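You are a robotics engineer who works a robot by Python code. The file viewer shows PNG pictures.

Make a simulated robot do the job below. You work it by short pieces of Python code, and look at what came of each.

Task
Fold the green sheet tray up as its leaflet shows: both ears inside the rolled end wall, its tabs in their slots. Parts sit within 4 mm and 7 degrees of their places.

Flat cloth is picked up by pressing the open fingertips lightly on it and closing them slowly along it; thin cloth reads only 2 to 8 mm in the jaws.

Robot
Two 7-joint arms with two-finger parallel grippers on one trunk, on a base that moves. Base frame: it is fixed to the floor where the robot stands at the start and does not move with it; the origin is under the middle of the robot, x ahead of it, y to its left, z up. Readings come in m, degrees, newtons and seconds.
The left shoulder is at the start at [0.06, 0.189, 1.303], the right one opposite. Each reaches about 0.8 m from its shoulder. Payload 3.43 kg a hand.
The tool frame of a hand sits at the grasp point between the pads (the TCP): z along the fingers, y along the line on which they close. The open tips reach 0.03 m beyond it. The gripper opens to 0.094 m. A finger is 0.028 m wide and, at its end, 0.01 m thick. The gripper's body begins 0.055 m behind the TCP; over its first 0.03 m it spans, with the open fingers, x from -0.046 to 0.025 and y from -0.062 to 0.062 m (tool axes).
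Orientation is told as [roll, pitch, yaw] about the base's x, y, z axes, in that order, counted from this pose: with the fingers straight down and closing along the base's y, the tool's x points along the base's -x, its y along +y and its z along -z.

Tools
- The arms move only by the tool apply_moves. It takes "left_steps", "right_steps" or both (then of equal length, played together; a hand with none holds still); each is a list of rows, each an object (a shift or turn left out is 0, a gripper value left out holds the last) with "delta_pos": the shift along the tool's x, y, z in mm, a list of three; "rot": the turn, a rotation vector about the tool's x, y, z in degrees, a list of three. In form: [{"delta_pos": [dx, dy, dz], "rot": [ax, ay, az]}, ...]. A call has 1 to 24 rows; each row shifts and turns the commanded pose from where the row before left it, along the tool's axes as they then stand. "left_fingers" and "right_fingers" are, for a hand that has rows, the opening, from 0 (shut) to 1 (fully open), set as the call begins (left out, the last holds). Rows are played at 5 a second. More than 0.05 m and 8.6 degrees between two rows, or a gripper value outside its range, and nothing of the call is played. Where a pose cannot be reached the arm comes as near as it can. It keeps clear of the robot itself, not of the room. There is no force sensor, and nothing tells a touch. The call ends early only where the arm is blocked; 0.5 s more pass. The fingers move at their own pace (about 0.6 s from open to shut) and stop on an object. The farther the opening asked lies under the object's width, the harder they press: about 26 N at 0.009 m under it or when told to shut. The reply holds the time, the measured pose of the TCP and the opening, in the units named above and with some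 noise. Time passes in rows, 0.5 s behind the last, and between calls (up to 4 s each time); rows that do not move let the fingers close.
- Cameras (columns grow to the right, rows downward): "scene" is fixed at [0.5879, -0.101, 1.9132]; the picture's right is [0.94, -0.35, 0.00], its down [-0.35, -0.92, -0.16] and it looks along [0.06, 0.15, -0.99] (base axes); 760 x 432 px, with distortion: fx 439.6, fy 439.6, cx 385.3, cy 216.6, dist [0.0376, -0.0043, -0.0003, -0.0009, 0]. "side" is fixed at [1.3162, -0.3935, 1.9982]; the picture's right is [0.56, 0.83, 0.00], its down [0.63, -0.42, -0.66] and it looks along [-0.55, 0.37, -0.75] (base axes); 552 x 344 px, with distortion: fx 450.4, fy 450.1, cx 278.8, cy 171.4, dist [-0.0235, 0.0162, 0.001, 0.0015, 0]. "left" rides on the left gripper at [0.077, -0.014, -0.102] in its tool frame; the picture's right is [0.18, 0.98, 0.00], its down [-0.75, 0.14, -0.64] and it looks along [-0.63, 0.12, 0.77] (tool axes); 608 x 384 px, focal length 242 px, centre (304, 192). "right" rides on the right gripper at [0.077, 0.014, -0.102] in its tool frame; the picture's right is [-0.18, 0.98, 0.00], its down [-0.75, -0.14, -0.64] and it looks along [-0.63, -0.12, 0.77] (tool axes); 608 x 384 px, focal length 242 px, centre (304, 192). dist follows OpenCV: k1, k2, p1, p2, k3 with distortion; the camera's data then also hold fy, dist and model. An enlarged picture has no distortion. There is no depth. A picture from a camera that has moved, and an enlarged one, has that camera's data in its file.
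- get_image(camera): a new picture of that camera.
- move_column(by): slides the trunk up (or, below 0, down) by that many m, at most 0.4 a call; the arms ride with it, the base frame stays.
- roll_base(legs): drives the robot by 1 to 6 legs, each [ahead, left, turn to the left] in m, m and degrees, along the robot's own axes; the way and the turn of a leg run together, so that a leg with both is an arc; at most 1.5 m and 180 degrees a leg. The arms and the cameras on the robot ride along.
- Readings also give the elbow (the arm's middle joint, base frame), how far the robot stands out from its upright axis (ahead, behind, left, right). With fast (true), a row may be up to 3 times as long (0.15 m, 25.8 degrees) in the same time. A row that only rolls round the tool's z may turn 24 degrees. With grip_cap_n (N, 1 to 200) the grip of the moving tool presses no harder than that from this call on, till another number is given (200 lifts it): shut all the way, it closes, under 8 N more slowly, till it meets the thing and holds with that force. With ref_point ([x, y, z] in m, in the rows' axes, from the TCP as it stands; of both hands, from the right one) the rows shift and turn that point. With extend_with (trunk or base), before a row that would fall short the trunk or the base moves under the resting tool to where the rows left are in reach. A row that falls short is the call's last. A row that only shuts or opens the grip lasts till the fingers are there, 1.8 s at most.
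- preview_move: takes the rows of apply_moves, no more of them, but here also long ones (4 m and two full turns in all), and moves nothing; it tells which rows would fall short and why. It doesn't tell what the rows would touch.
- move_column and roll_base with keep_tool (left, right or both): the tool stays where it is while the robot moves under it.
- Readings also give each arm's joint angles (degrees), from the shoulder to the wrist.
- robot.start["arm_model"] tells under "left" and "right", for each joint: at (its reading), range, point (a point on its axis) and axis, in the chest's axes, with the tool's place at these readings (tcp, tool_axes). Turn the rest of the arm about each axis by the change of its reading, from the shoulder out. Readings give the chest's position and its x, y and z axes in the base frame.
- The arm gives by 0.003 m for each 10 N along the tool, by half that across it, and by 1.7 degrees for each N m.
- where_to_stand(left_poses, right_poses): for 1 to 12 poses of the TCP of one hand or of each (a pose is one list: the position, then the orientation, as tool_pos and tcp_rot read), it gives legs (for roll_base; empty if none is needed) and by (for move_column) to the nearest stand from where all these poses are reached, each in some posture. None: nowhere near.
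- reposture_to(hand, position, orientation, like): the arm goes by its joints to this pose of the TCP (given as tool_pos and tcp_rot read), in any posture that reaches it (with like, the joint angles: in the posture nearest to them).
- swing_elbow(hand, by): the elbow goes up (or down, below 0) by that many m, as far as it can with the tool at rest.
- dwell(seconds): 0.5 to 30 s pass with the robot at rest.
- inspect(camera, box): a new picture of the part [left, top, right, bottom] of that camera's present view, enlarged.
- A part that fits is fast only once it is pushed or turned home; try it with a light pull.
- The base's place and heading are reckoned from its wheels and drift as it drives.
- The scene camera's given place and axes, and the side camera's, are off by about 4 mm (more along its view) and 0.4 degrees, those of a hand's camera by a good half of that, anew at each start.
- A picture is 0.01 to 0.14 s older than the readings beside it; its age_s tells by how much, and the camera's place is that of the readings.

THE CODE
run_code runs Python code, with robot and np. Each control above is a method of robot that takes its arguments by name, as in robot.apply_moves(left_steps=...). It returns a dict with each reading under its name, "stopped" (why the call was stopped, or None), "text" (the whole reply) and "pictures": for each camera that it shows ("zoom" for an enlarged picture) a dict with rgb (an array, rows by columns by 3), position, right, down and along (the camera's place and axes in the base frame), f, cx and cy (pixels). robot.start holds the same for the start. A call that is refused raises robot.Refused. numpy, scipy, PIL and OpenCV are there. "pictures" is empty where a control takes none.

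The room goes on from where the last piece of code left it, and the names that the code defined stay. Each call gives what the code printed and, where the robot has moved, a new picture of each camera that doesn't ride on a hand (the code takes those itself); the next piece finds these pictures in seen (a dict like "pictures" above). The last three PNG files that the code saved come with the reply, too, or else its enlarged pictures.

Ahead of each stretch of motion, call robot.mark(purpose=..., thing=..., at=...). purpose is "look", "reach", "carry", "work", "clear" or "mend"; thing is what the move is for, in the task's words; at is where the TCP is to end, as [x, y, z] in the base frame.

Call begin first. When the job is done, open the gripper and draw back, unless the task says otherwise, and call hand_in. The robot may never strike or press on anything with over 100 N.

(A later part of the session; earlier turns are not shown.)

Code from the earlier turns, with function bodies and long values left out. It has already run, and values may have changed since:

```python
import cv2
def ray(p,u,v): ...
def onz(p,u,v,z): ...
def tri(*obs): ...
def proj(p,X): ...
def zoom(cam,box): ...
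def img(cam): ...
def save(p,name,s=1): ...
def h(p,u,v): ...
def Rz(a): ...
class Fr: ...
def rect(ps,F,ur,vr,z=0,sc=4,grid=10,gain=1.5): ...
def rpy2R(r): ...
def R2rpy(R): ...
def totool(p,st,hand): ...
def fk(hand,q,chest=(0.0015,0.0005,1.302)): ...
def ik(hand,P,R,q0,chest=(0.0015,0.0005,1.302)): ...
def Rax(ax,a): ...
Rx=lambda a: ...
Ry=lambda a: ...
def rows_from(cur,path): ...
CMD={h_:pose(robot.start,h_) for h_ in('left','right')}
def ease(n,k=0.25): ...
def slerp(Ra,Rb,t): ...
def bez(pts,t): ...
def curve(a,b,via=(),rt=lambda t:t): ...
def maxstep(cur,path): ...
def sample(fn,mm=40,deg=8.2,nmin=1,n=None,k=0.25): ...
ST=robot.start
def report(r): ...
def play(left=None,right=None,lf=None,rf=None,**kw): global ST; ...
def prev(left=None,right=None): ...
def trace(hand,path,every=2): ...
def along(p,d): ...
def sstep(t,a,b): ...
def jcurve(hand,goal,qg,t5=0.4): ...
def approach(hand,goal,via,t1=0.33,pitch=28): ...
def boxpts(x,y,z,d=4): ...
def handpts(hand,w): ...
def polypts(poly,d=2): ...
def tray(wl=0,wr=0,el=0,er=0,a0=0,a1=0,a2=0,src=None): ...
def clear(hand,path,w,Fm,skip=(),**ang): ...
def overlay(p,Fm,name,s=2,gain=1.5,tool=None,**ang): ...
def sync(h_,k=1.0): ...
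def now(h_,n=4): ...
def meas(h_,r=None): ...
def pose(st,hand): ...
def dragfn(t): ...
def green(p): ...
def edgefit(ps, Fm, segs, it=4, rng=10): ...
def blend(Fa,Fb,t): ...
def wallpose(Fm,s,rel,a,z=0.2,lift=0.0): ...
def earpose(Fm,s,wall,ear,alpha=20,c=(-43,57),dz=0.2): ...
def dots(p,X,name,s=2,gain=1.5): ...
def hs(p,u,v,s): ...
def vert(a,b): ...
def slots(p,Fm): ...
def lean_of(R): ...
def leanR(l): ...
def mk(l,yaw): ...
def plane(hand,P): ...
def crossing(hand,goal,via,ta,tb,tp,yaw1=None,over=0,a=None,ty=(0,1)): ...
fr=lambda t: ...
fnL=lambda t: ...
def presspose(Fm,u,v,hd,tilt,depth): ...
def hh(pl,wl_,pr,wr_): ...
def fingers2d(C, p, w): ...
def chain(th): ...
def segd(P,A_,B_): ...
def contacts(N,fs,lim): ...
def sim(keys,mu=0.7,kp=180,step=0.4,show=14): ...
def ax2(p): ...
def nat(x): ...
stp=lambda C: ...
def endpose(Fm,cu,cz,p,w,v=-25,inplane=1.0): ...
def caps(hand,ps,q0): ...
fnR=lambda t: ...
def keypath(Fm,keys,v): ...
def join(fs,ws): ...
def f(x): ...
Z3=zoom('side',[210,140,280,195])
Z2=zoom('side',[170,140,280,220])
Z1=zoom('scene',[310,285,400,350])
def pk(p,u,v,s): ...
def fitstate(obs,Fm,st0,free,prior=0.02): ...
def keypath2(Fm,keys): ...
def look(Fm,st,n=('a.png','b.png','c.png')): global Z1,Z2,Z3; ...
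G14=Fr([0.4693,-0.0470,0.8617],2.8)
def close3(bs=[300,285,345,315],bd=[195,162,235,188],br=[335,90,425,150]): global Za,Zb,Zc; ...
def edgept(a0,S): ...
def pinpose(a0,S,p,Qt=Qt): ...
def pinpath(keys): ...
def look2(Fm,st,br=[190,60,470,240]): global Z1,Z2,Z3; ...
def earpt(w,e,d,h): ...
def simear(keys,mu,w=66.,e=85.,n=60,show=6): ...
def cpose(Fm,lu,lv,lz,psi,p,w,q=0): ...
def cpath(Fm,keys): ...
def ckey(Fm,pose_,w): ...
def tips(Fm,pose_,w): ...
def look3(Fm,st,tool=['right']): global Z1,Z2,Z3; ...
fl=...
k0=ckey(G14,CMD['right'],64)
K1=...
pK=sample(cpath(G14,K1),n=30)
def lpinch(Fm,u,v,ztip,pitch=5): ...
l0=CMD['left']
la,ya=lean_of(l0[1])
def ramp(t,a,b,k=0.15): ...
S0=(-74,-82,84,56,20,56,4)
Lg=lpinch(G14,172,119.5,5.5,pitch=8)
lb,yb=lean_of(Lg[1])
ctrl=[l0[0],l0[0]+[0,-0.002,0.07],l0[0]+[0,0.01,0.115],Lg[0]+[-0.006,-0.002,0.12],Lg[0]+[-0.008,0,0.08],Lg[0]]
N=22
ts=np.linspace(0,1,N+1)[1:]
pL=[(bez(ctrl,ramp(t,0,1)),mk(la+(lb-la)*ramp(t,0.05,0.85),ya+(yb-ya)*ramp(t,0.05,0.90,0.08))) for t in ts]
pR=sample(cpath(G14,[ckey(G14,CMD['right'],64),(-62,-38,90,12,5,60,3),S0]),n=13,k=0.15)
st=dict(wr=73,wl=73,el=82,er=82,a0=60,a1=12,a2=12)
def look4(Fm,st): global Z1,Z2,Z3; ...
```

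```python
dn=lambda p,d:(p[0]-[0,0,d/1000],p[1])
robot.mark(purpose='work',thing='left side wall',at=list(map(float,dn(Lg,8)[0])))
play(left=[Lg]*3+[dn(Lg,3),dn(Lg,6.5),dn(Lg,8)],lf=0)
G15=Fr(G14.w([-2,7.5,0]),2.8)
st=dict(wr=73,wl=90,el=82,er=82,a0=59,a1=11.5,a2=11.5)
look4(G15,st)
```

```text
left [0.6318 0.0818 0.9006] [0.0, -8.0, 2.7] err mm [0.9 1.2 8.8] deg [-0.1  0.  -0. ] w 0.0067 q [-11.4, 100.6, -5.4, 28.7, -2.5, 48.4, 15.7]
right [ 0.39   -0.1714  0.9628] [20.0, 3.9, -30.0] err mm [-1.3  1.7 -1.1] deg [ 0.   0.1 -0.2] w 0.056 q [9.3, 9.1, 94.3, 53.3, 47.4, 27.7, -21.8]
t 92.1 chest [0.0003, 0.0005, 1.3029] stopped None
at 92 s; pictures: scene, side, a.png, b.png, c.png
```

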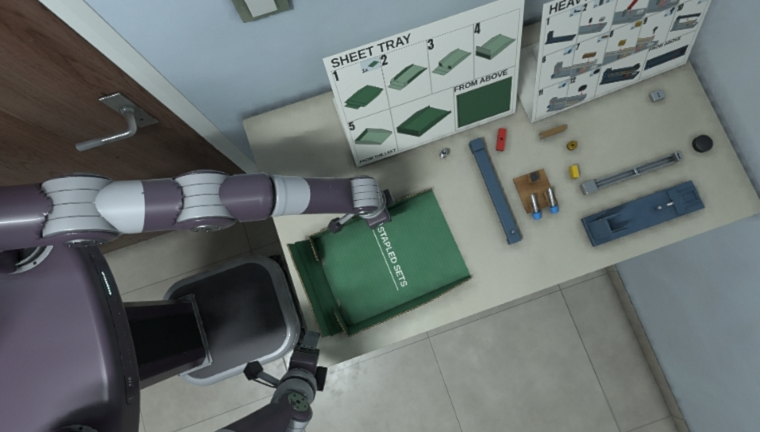

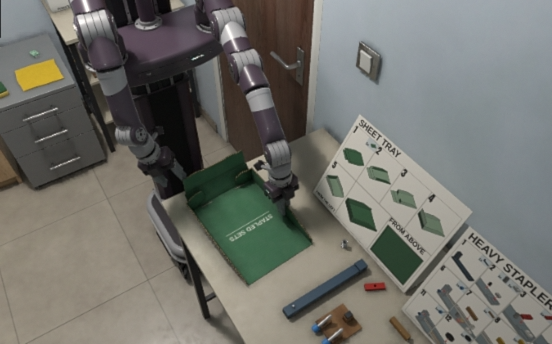

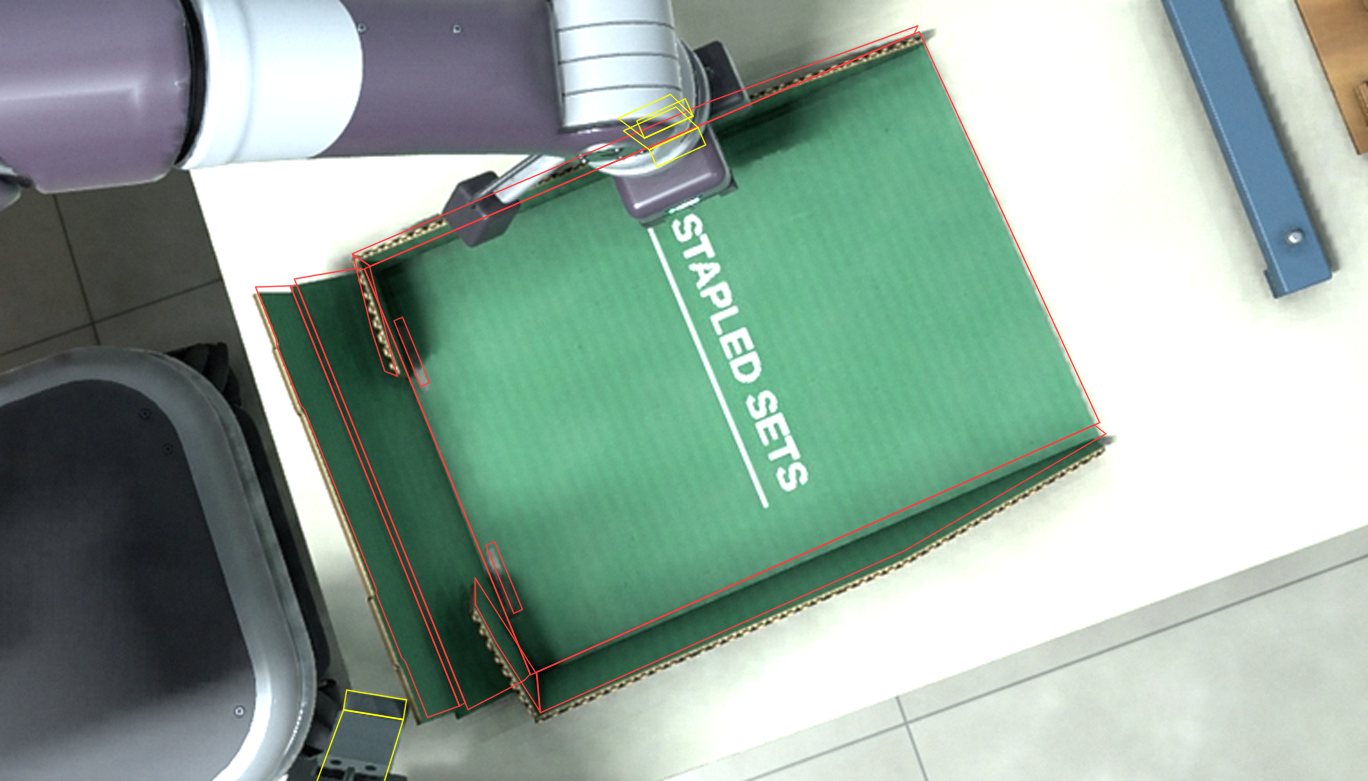

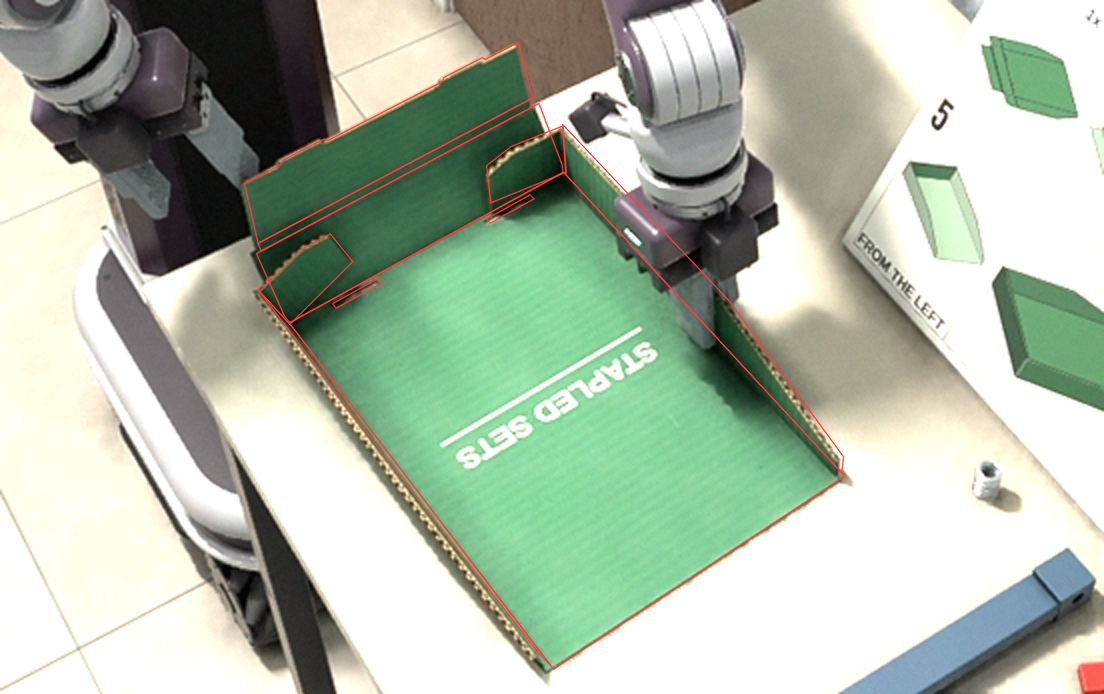

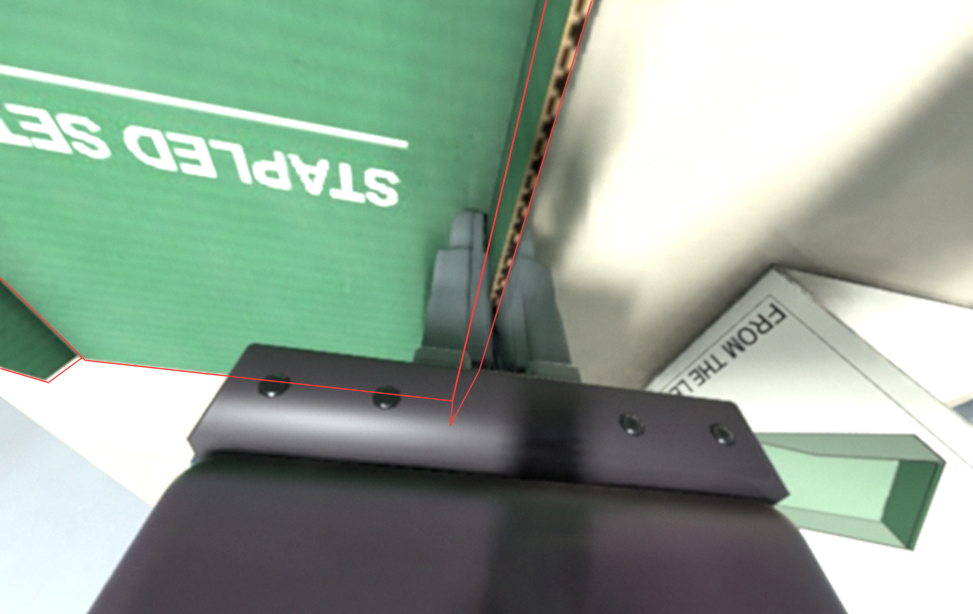

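```python
G15=Fr(G14.w([-3,4.2,0]),2.5)
st=dict(wr=73,wl=88,el=82,er=82,a0=59,a1=11.5,a2=11.5)
Za=zoom('scene',[320,295,380,345]);overlay(Za,G15,'a.png',s=1.6,gain=2.2,**st)
Zb=zoom('scene',[292,222,352,272]);overlay(Zb,G15,'b.png',s=1.6,gain=2.2,**st)
Zc=zoom('scene',[400,180,485,300]);overlay(Zc,G15,'c.png',s=2,gain=2.0,**st)
```

```text
at 92 s; pictures: a.png, b.png, c.png
```

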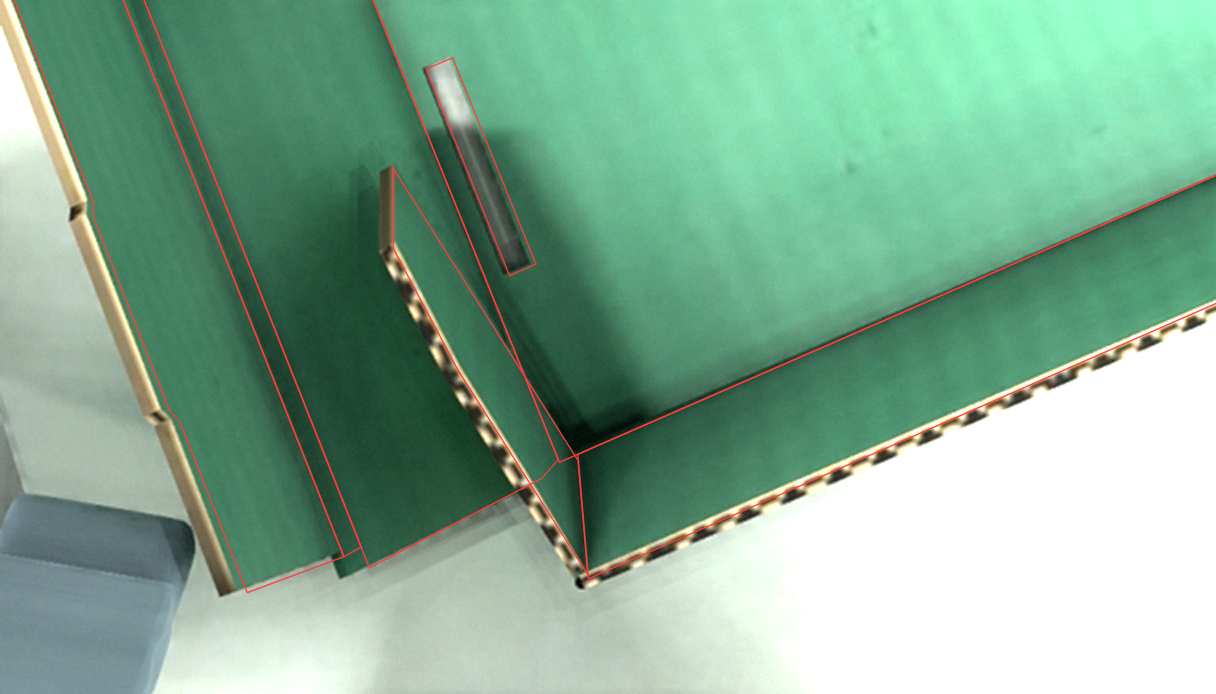

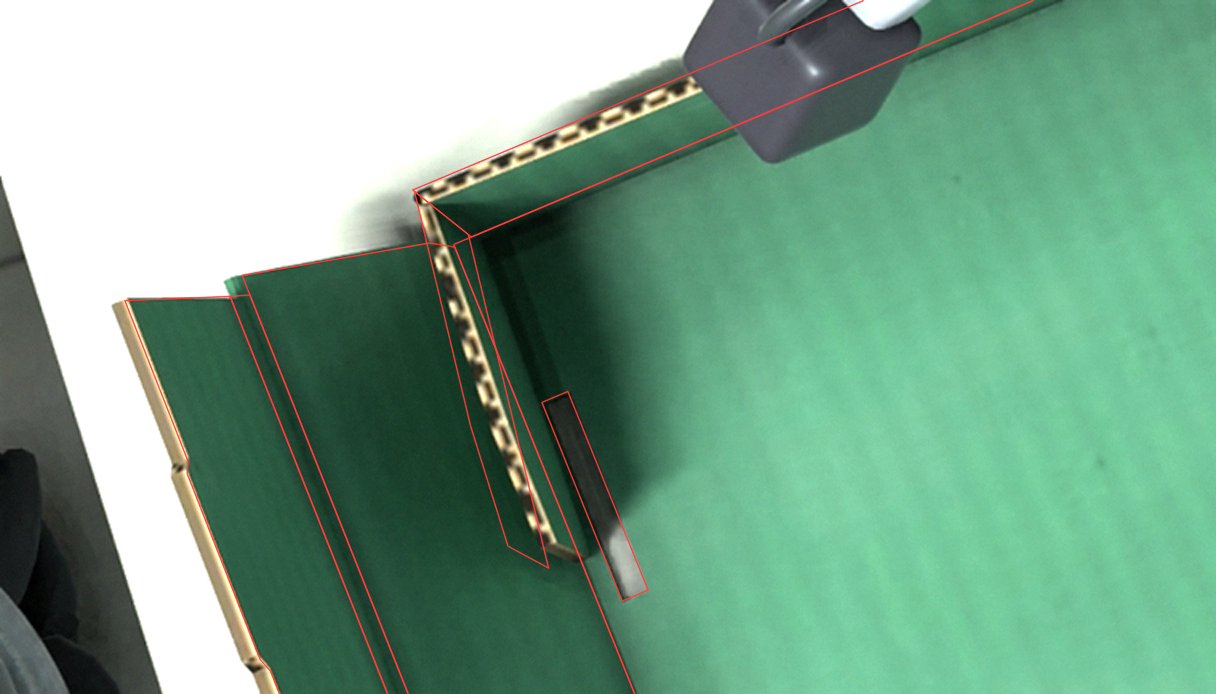

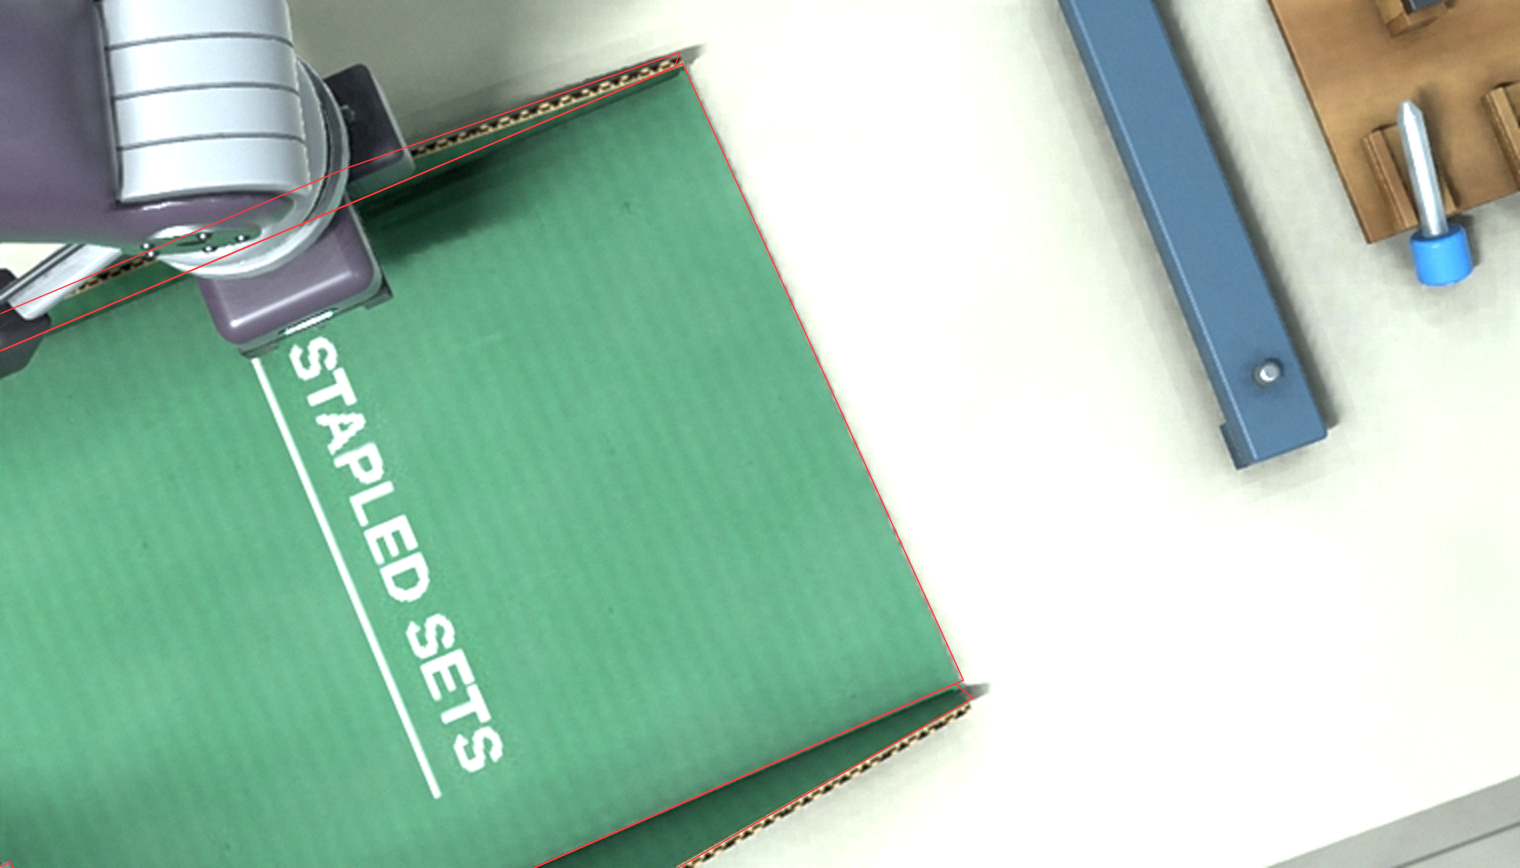

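```python
Za=zoom('scene',[295,320,345,365]);overlay(Za,G15,'a.png',s=1.6,gain=2.2,tool=['right'],**st)
Zb=zoom('side',[178,155,228,200]);overlay(Zb,G15,'b.png',s=2,gain=2.4,tool=['right'],**st)
Zc=img('right');overlay(Zc,G15,'c.png',s=2,gain=1.8,tool=['right'],**st)
print(tips(G15,meas('right'),56),G15.l(meas('left')[0]))
```

```text
{'L': [-71.7, -84.9, 82.9], 'Lr': [-51.5, -97.7, 81.3], 'Lf': [-47.1, -91.4, 85.5], 'T': [-104.4, -131.7, 62.6], 'Tr': [-82.5, -145.6, 60.8]} [170.9848 117.3825  38.943 ]
at 92 s; pictures: a.png, b.png, c.png
```

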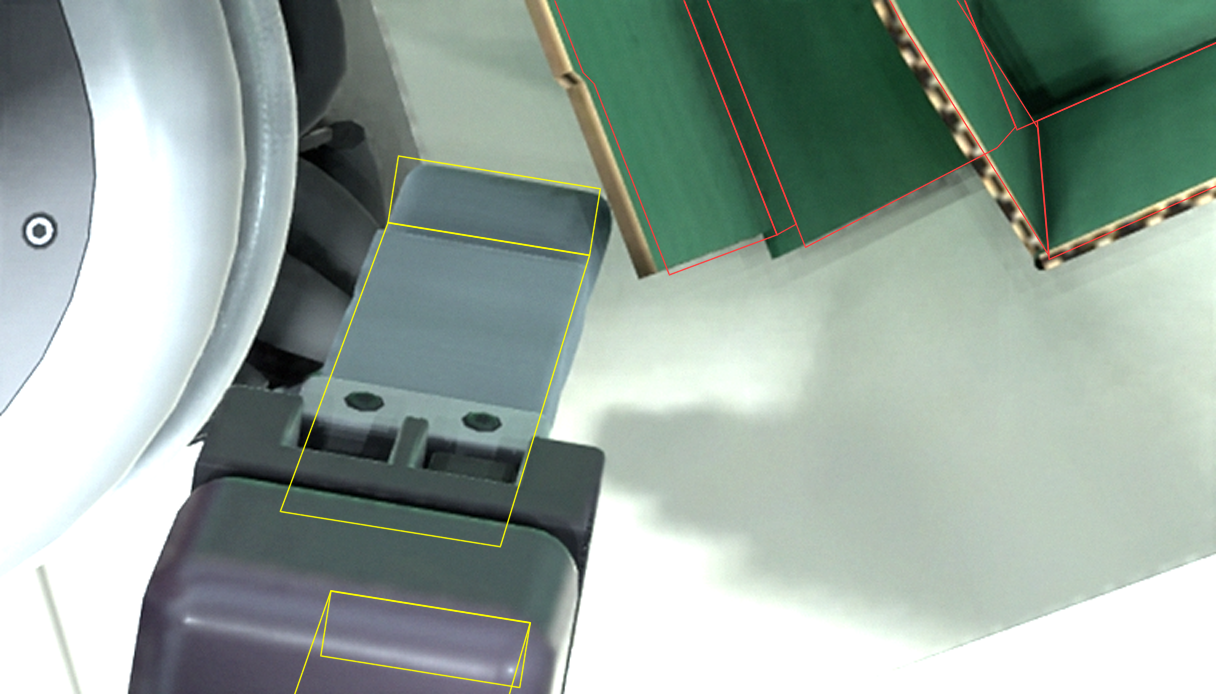

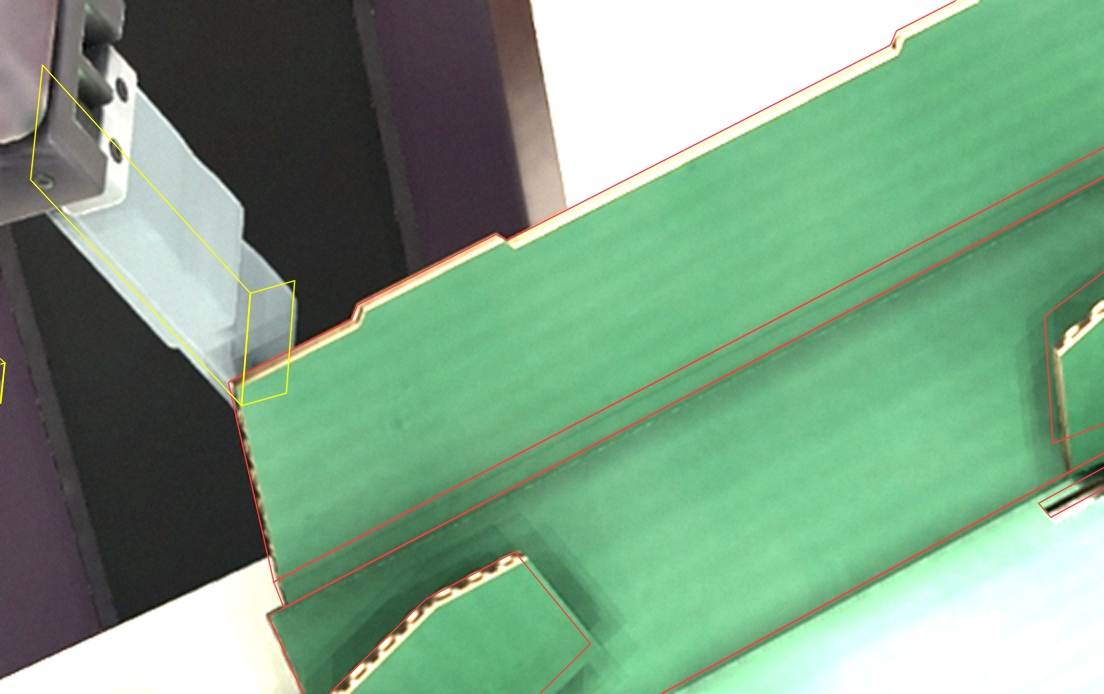

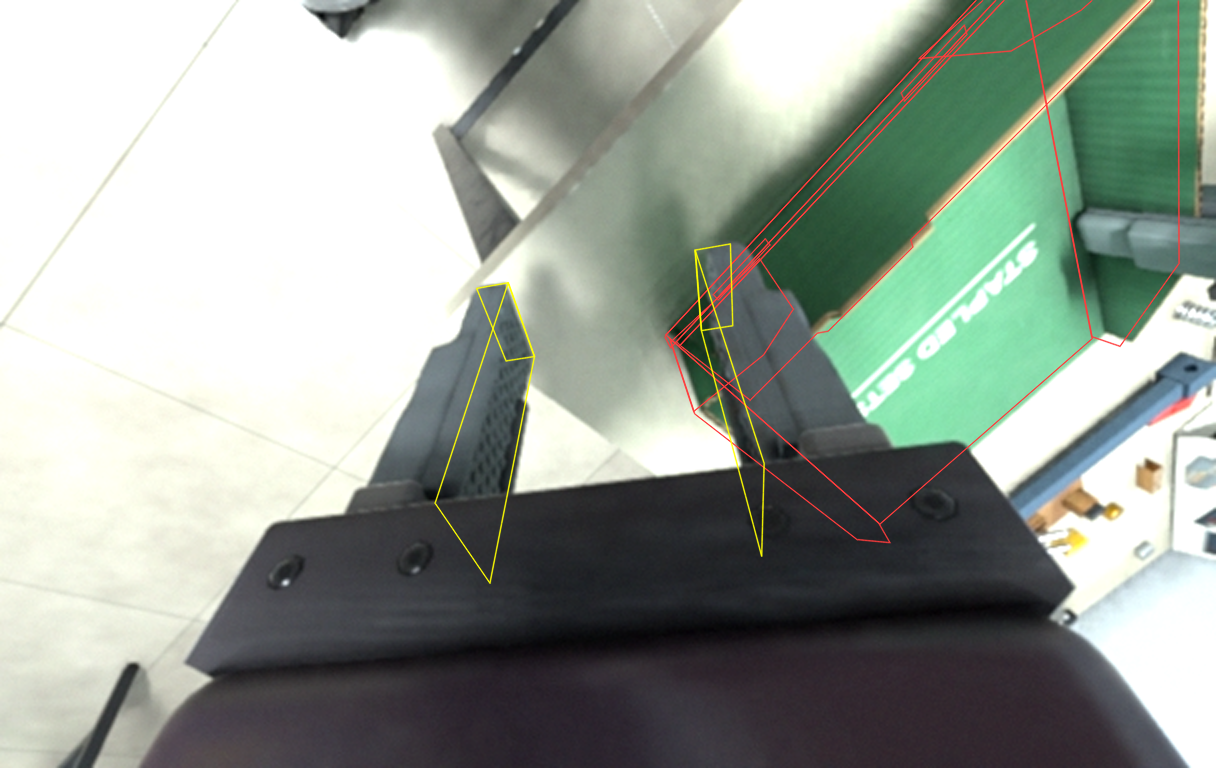

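```python
G16=Fr(G15.w([-1,3,0]),2.45)
k0=ckey(G16,CMD['right'],56);print(np.round(k0,1))
K1=[k0,(-42,-86,94,58,22,56,1),(-8,-84.5,95,58,22,56,0),(10,-84.5,86,58,22,56,0),(24,-84.5,75,58,22,56,0),(36,-84,66,58,22,56,0),(40.5,-78,63,58,22,56,0),(40.5,-69.3,61,58,22,56,0)]
pK=sample(cpath(G16,K1),n=18,k=0.2)
print(maxstep(CMD['right'],pK));prev(right=pK)
robot.mark(purpose='work',thing='end wall flap',at=list(map(float,pK[-1][0])))
play(right=pK)
def look5(Fm,st,bs=[305,222,400,352],bd=[175,145,275,230],br=[200,60,520,260]):
    global Z1,Z2,Z3
    Z1=zoom('scene',bs);Z2=zoom('side',bd);Z3=zoom('right',br)
    overlay(Z1,Fm,'a.png',s=2.2,gain=2.0,tool=['right'],**st);overlay(Z2,Fm,'b.png',s=2,gain=2.5,**st);overlay(Z3,None,'c.png',s=2,gain=2.0,**st)
    print('meas',tips(G16,meas('right'),ST['right_gripper_width']*1000));print('cmd ',tips(G16,CMD['right'],ST['right_gripper_width']*1000))
look5(G15,dict(wr=87,wl=90,el=90,er=90,a0=90,a1=43,a2=43))
```

```text
[-69.5 -89.6  84.   56.4  20.   56.    4. ]
(np.float64(9.131354711322555), np.float64(1.039827905545469))
every row is in reach
left [0.6319 0.0801 0.9   ] [0.0, -8.1, 2.7] err mm [ 1.  -0.4  8.1] deg [ 0.  -0.1 -0.1] w 0.0067 q [-11.4, 101.6, -6.2, 28.5, -2.6, 48.3, 15.7]
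right [ 0.5002 -0.1505  0.942 ] [22.1, -0.2, -29.4] err mm [ 1.1 -2.4  1.6] deg [-0.  -0.3  0.2] w 0.0566 q [3.8, 38.4, 68.2, 44.4, 47.9, 27.0, -17.3]
t 95.9 chest [0.0004, -0.0016, 1.305] stopped None
meas {'L': [41.6, -71.5, 62.8], 'Lr': [62.0, -84.1, 62.9], 'Lf': [65.9, -77.7, 67.4], 'T': [10.9, -119.3, 40.0], 'Tr': [33.0, -133.0, 40.1]}
cmd  {'L': [40.6, -69.1, 61.1], 'Lr': [61.0, -81.8, 61.1], 'Lf': [65.0, -75.4, 65.6], 'T': [9.7, -116.8, 38.5], 'Tr': [31.7, -130.5, 38.5]}
at 96 s; pictures: scene, side, a.png, b.png, c.png
```

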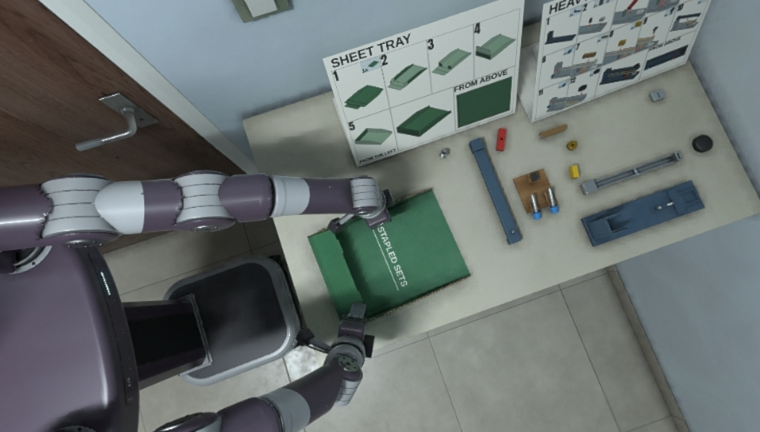

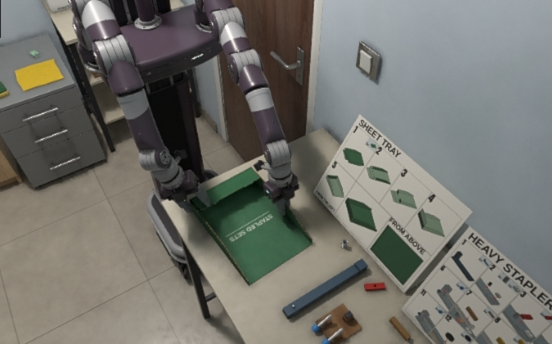

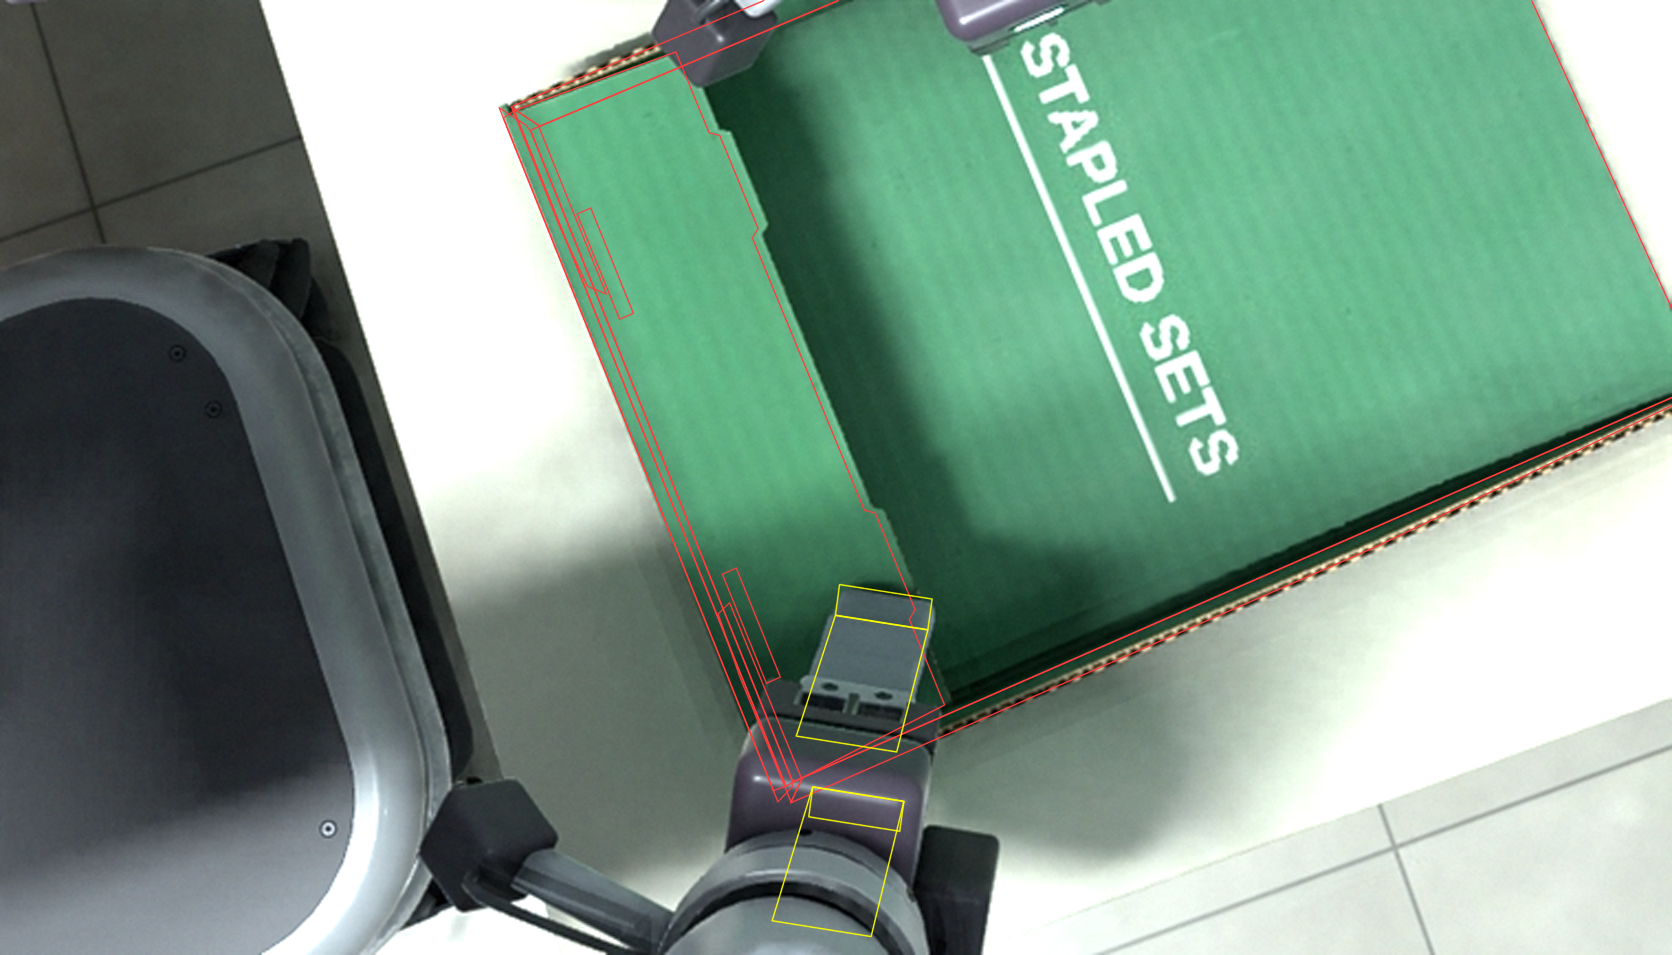

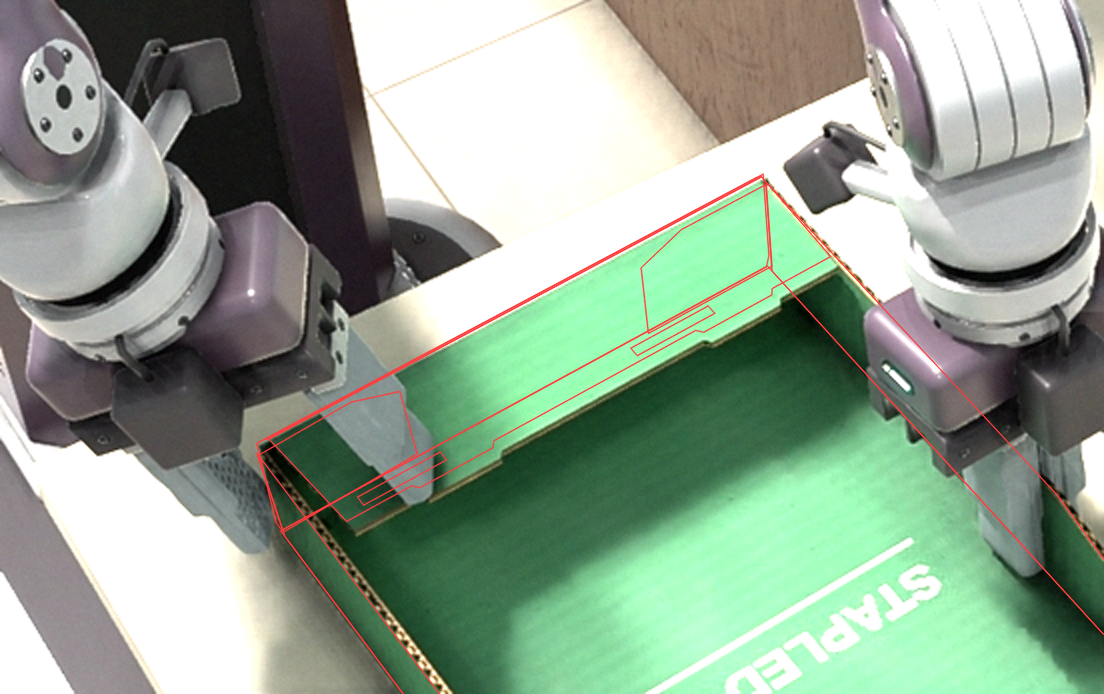

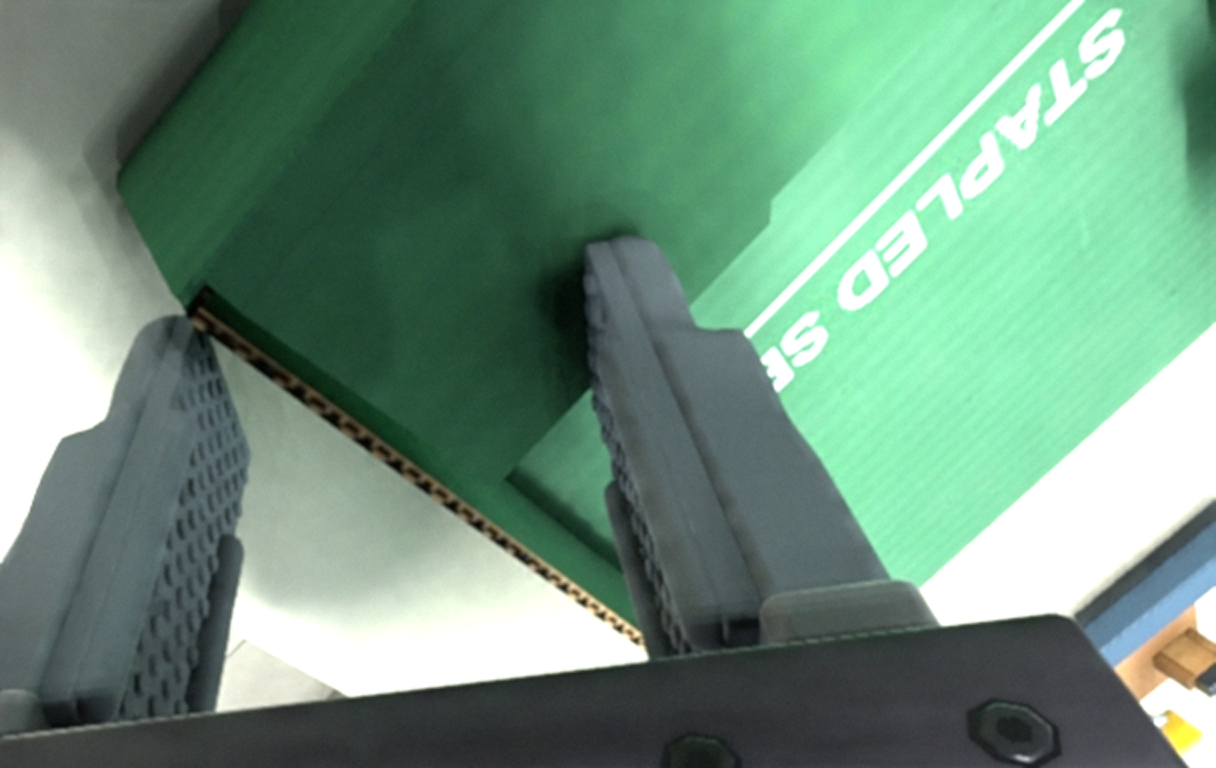

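```python
Za=zoom('right',[235,120,305,170]);save(cv2.resize(np.clip(Za['rgb']*3.5,0,255).astype(np.uint8),None,fx=1.6,fy=1.6,interpolation=cv2.INTER_CUBIC),'a.png')
Zb=zoom('side',[195,192,235,220]);overlay(Zb,None,'b.png',s=2,gain=4.0)
Zc=zoom('scene',[303,225,333,250]);overlay(Zc,None,'c.png',s=1.3,gain=2.6)
```

```text
at 96 s; pictures: a.png, b.png, c.png
```

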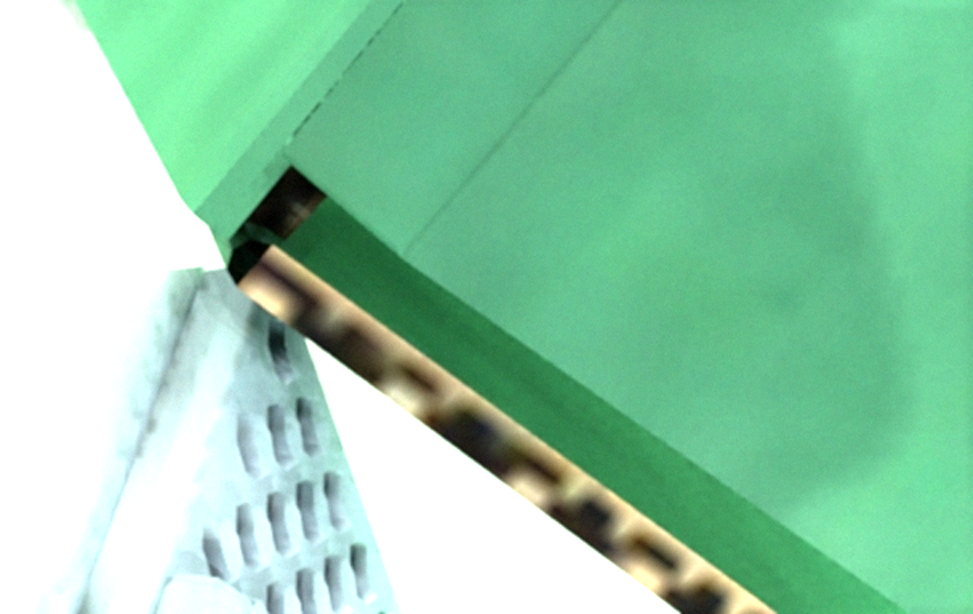

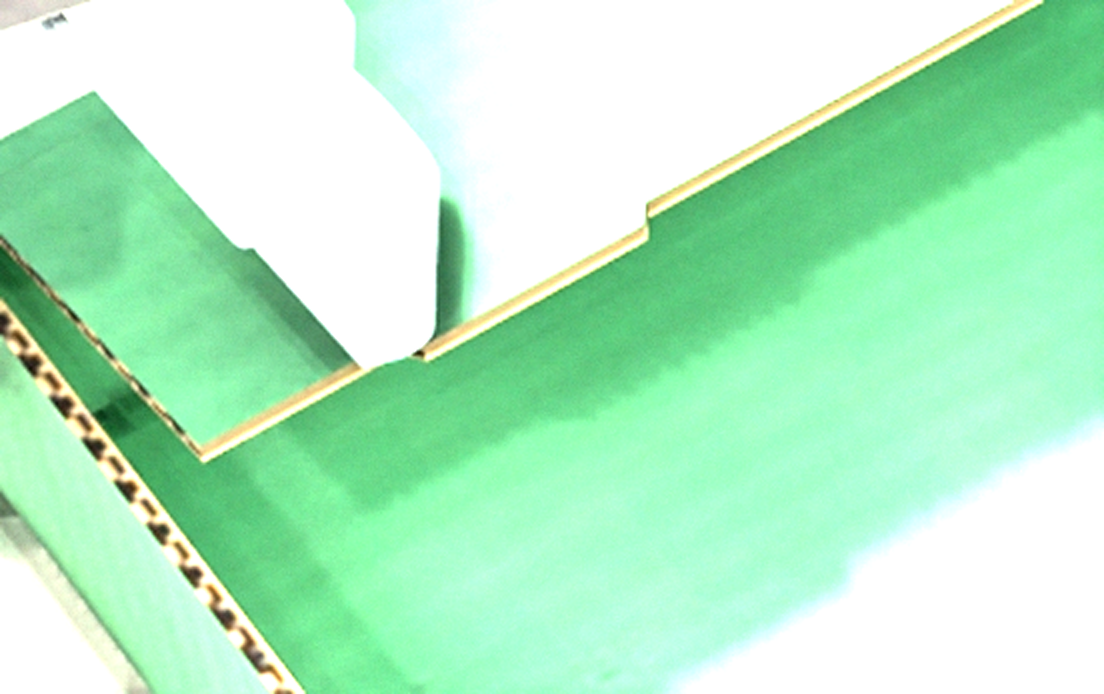

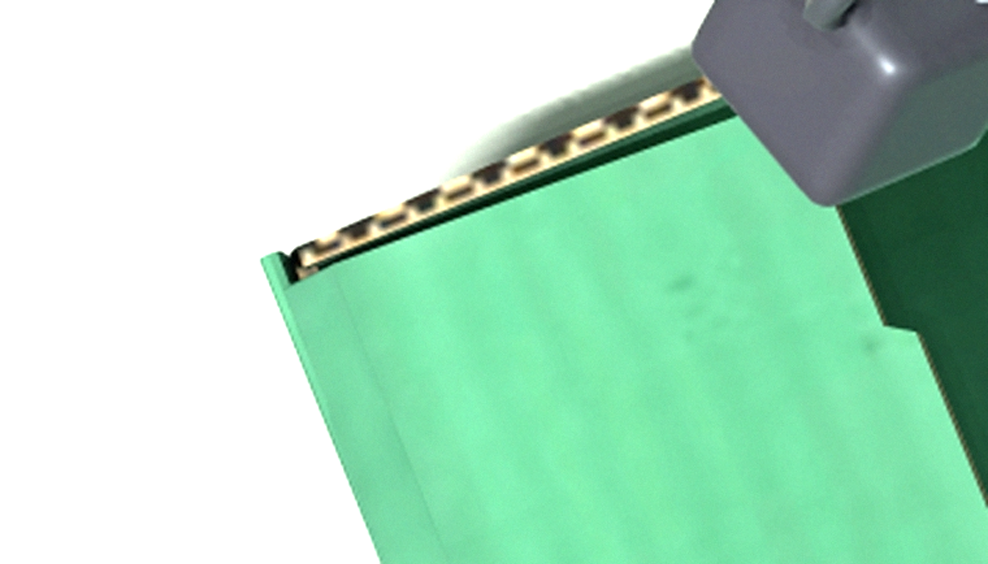

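```python
k0=ckey(G16,CMD['right'],56)
K2=[k0,(41.5,-66.4,52,58,18,56,0),(41.5,-64.8,39,58,12,56,0),(36,-64.6,28,57,8,56,0),(28,-66.5,20,55,5,56,0)]
for k in K2: print(tips(G16,cpose(G16,*k),56))
pK=sample(cpath(G16,K2),n=11,k=0.2)
print(maxstep(CMD['right'],pK));prev(right=pK)
robot.mark(purpose='work',thing='end wall flap',at=list(map(float,pK[-1][0])))
play(right=pK)
look5(G15,dict(wr=89,wl=90,el=90,er=90,a0=90,a1=85,a2=62))
```

```text
{'L': [40.5, -69.3, 61.0], 'Lr': [60.9, -82.0, 61.0], 'Lf': [64.9, -75.6, 65.5], 'T': [9.8, -116.5, 38.6], 'Tr': [31.9, -130.3, 38.6]}
{'L': [41.5, -66.4, 52.0], 'Lr': [61.9, -79.1, 52.0], 'Lf': [66.0, -72.4, 55.9], 'T': [10.1, -114.8, 33.6], 'Tr': [32.1, -128.6, 33.6]}
{'L': [41.5, -64.8, 39.0], 'Lr': [61.9, -77.5, 39.0], 'Lf': [66.2, -70.5, 42.1], 'T': [9.2, -114.6, 26.7], 'Tr': [31.3, -128.4, 26.7]}
{'L': [36.0, -64.6, 28.0], 'Lr': [56.1, -77.7, 28.0], 'Lf': [60.7, -70.6, 30.5], 'T': [2.5, -114.4, 19.9], 'Tr': [24.3, -128.6, 19.9]}
{'L': [28.0, -66.5, 20.0], 'Lr': [47.7, -80.3, 20.0], 'Lf': [52.6, -73.3, 22.1], 'T': [-7.5, -115.4, 15.0], 'Tr': [13.8, -130.3, 15.0]}
(np.float64(4.467995054794957), np.float64(2.2839187695867413))
every row is in reach
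left [0.6325 0.0796 0.8996] [0.0, -8.3, 2.3] err mm [ 1.6 -1.   7.7] deg [ 0.  -0.3 -0.5] w 0.0068 q [-11.5, 101.1, -5.9, 29.0, -2.6, 47.8, 15.4]
right [ 0.4938 -0.1389  0.9148] [5.6, -0.6, -32.6] err mm [5.6 0.5 4.5] deg [ 0.2 -1.1  0. ] w 0.0557 q [-4.8, 50.1, 48.9, 55.4, 10.9, 21.9, 27.3]
t 98.4 chest [0.001, -0.0009, 1.3043] stopped None
meas {'L': [34.0, -66.2, 24.8], 'Lr': [53.7, -80.0, 25.1], 'Lf': [58.6, -73.0, 27.3], 'T': [-1.1, -114.9, 19.1], 'Tr': [20.2, -129.8, 19.4]}
cmd  {'L': [27.9, -66.6, 20.0], 'Lr': [47.6, -80.4, 20.0], 'Lf': [52.5, -73.4, 22.0], 'T': [-7.4, -115.3, 15.0], 'Tr': [13.9, -130.2, 15.0]}
at 98 s; pictures: scene, side, a.png, b.png, c.png
```

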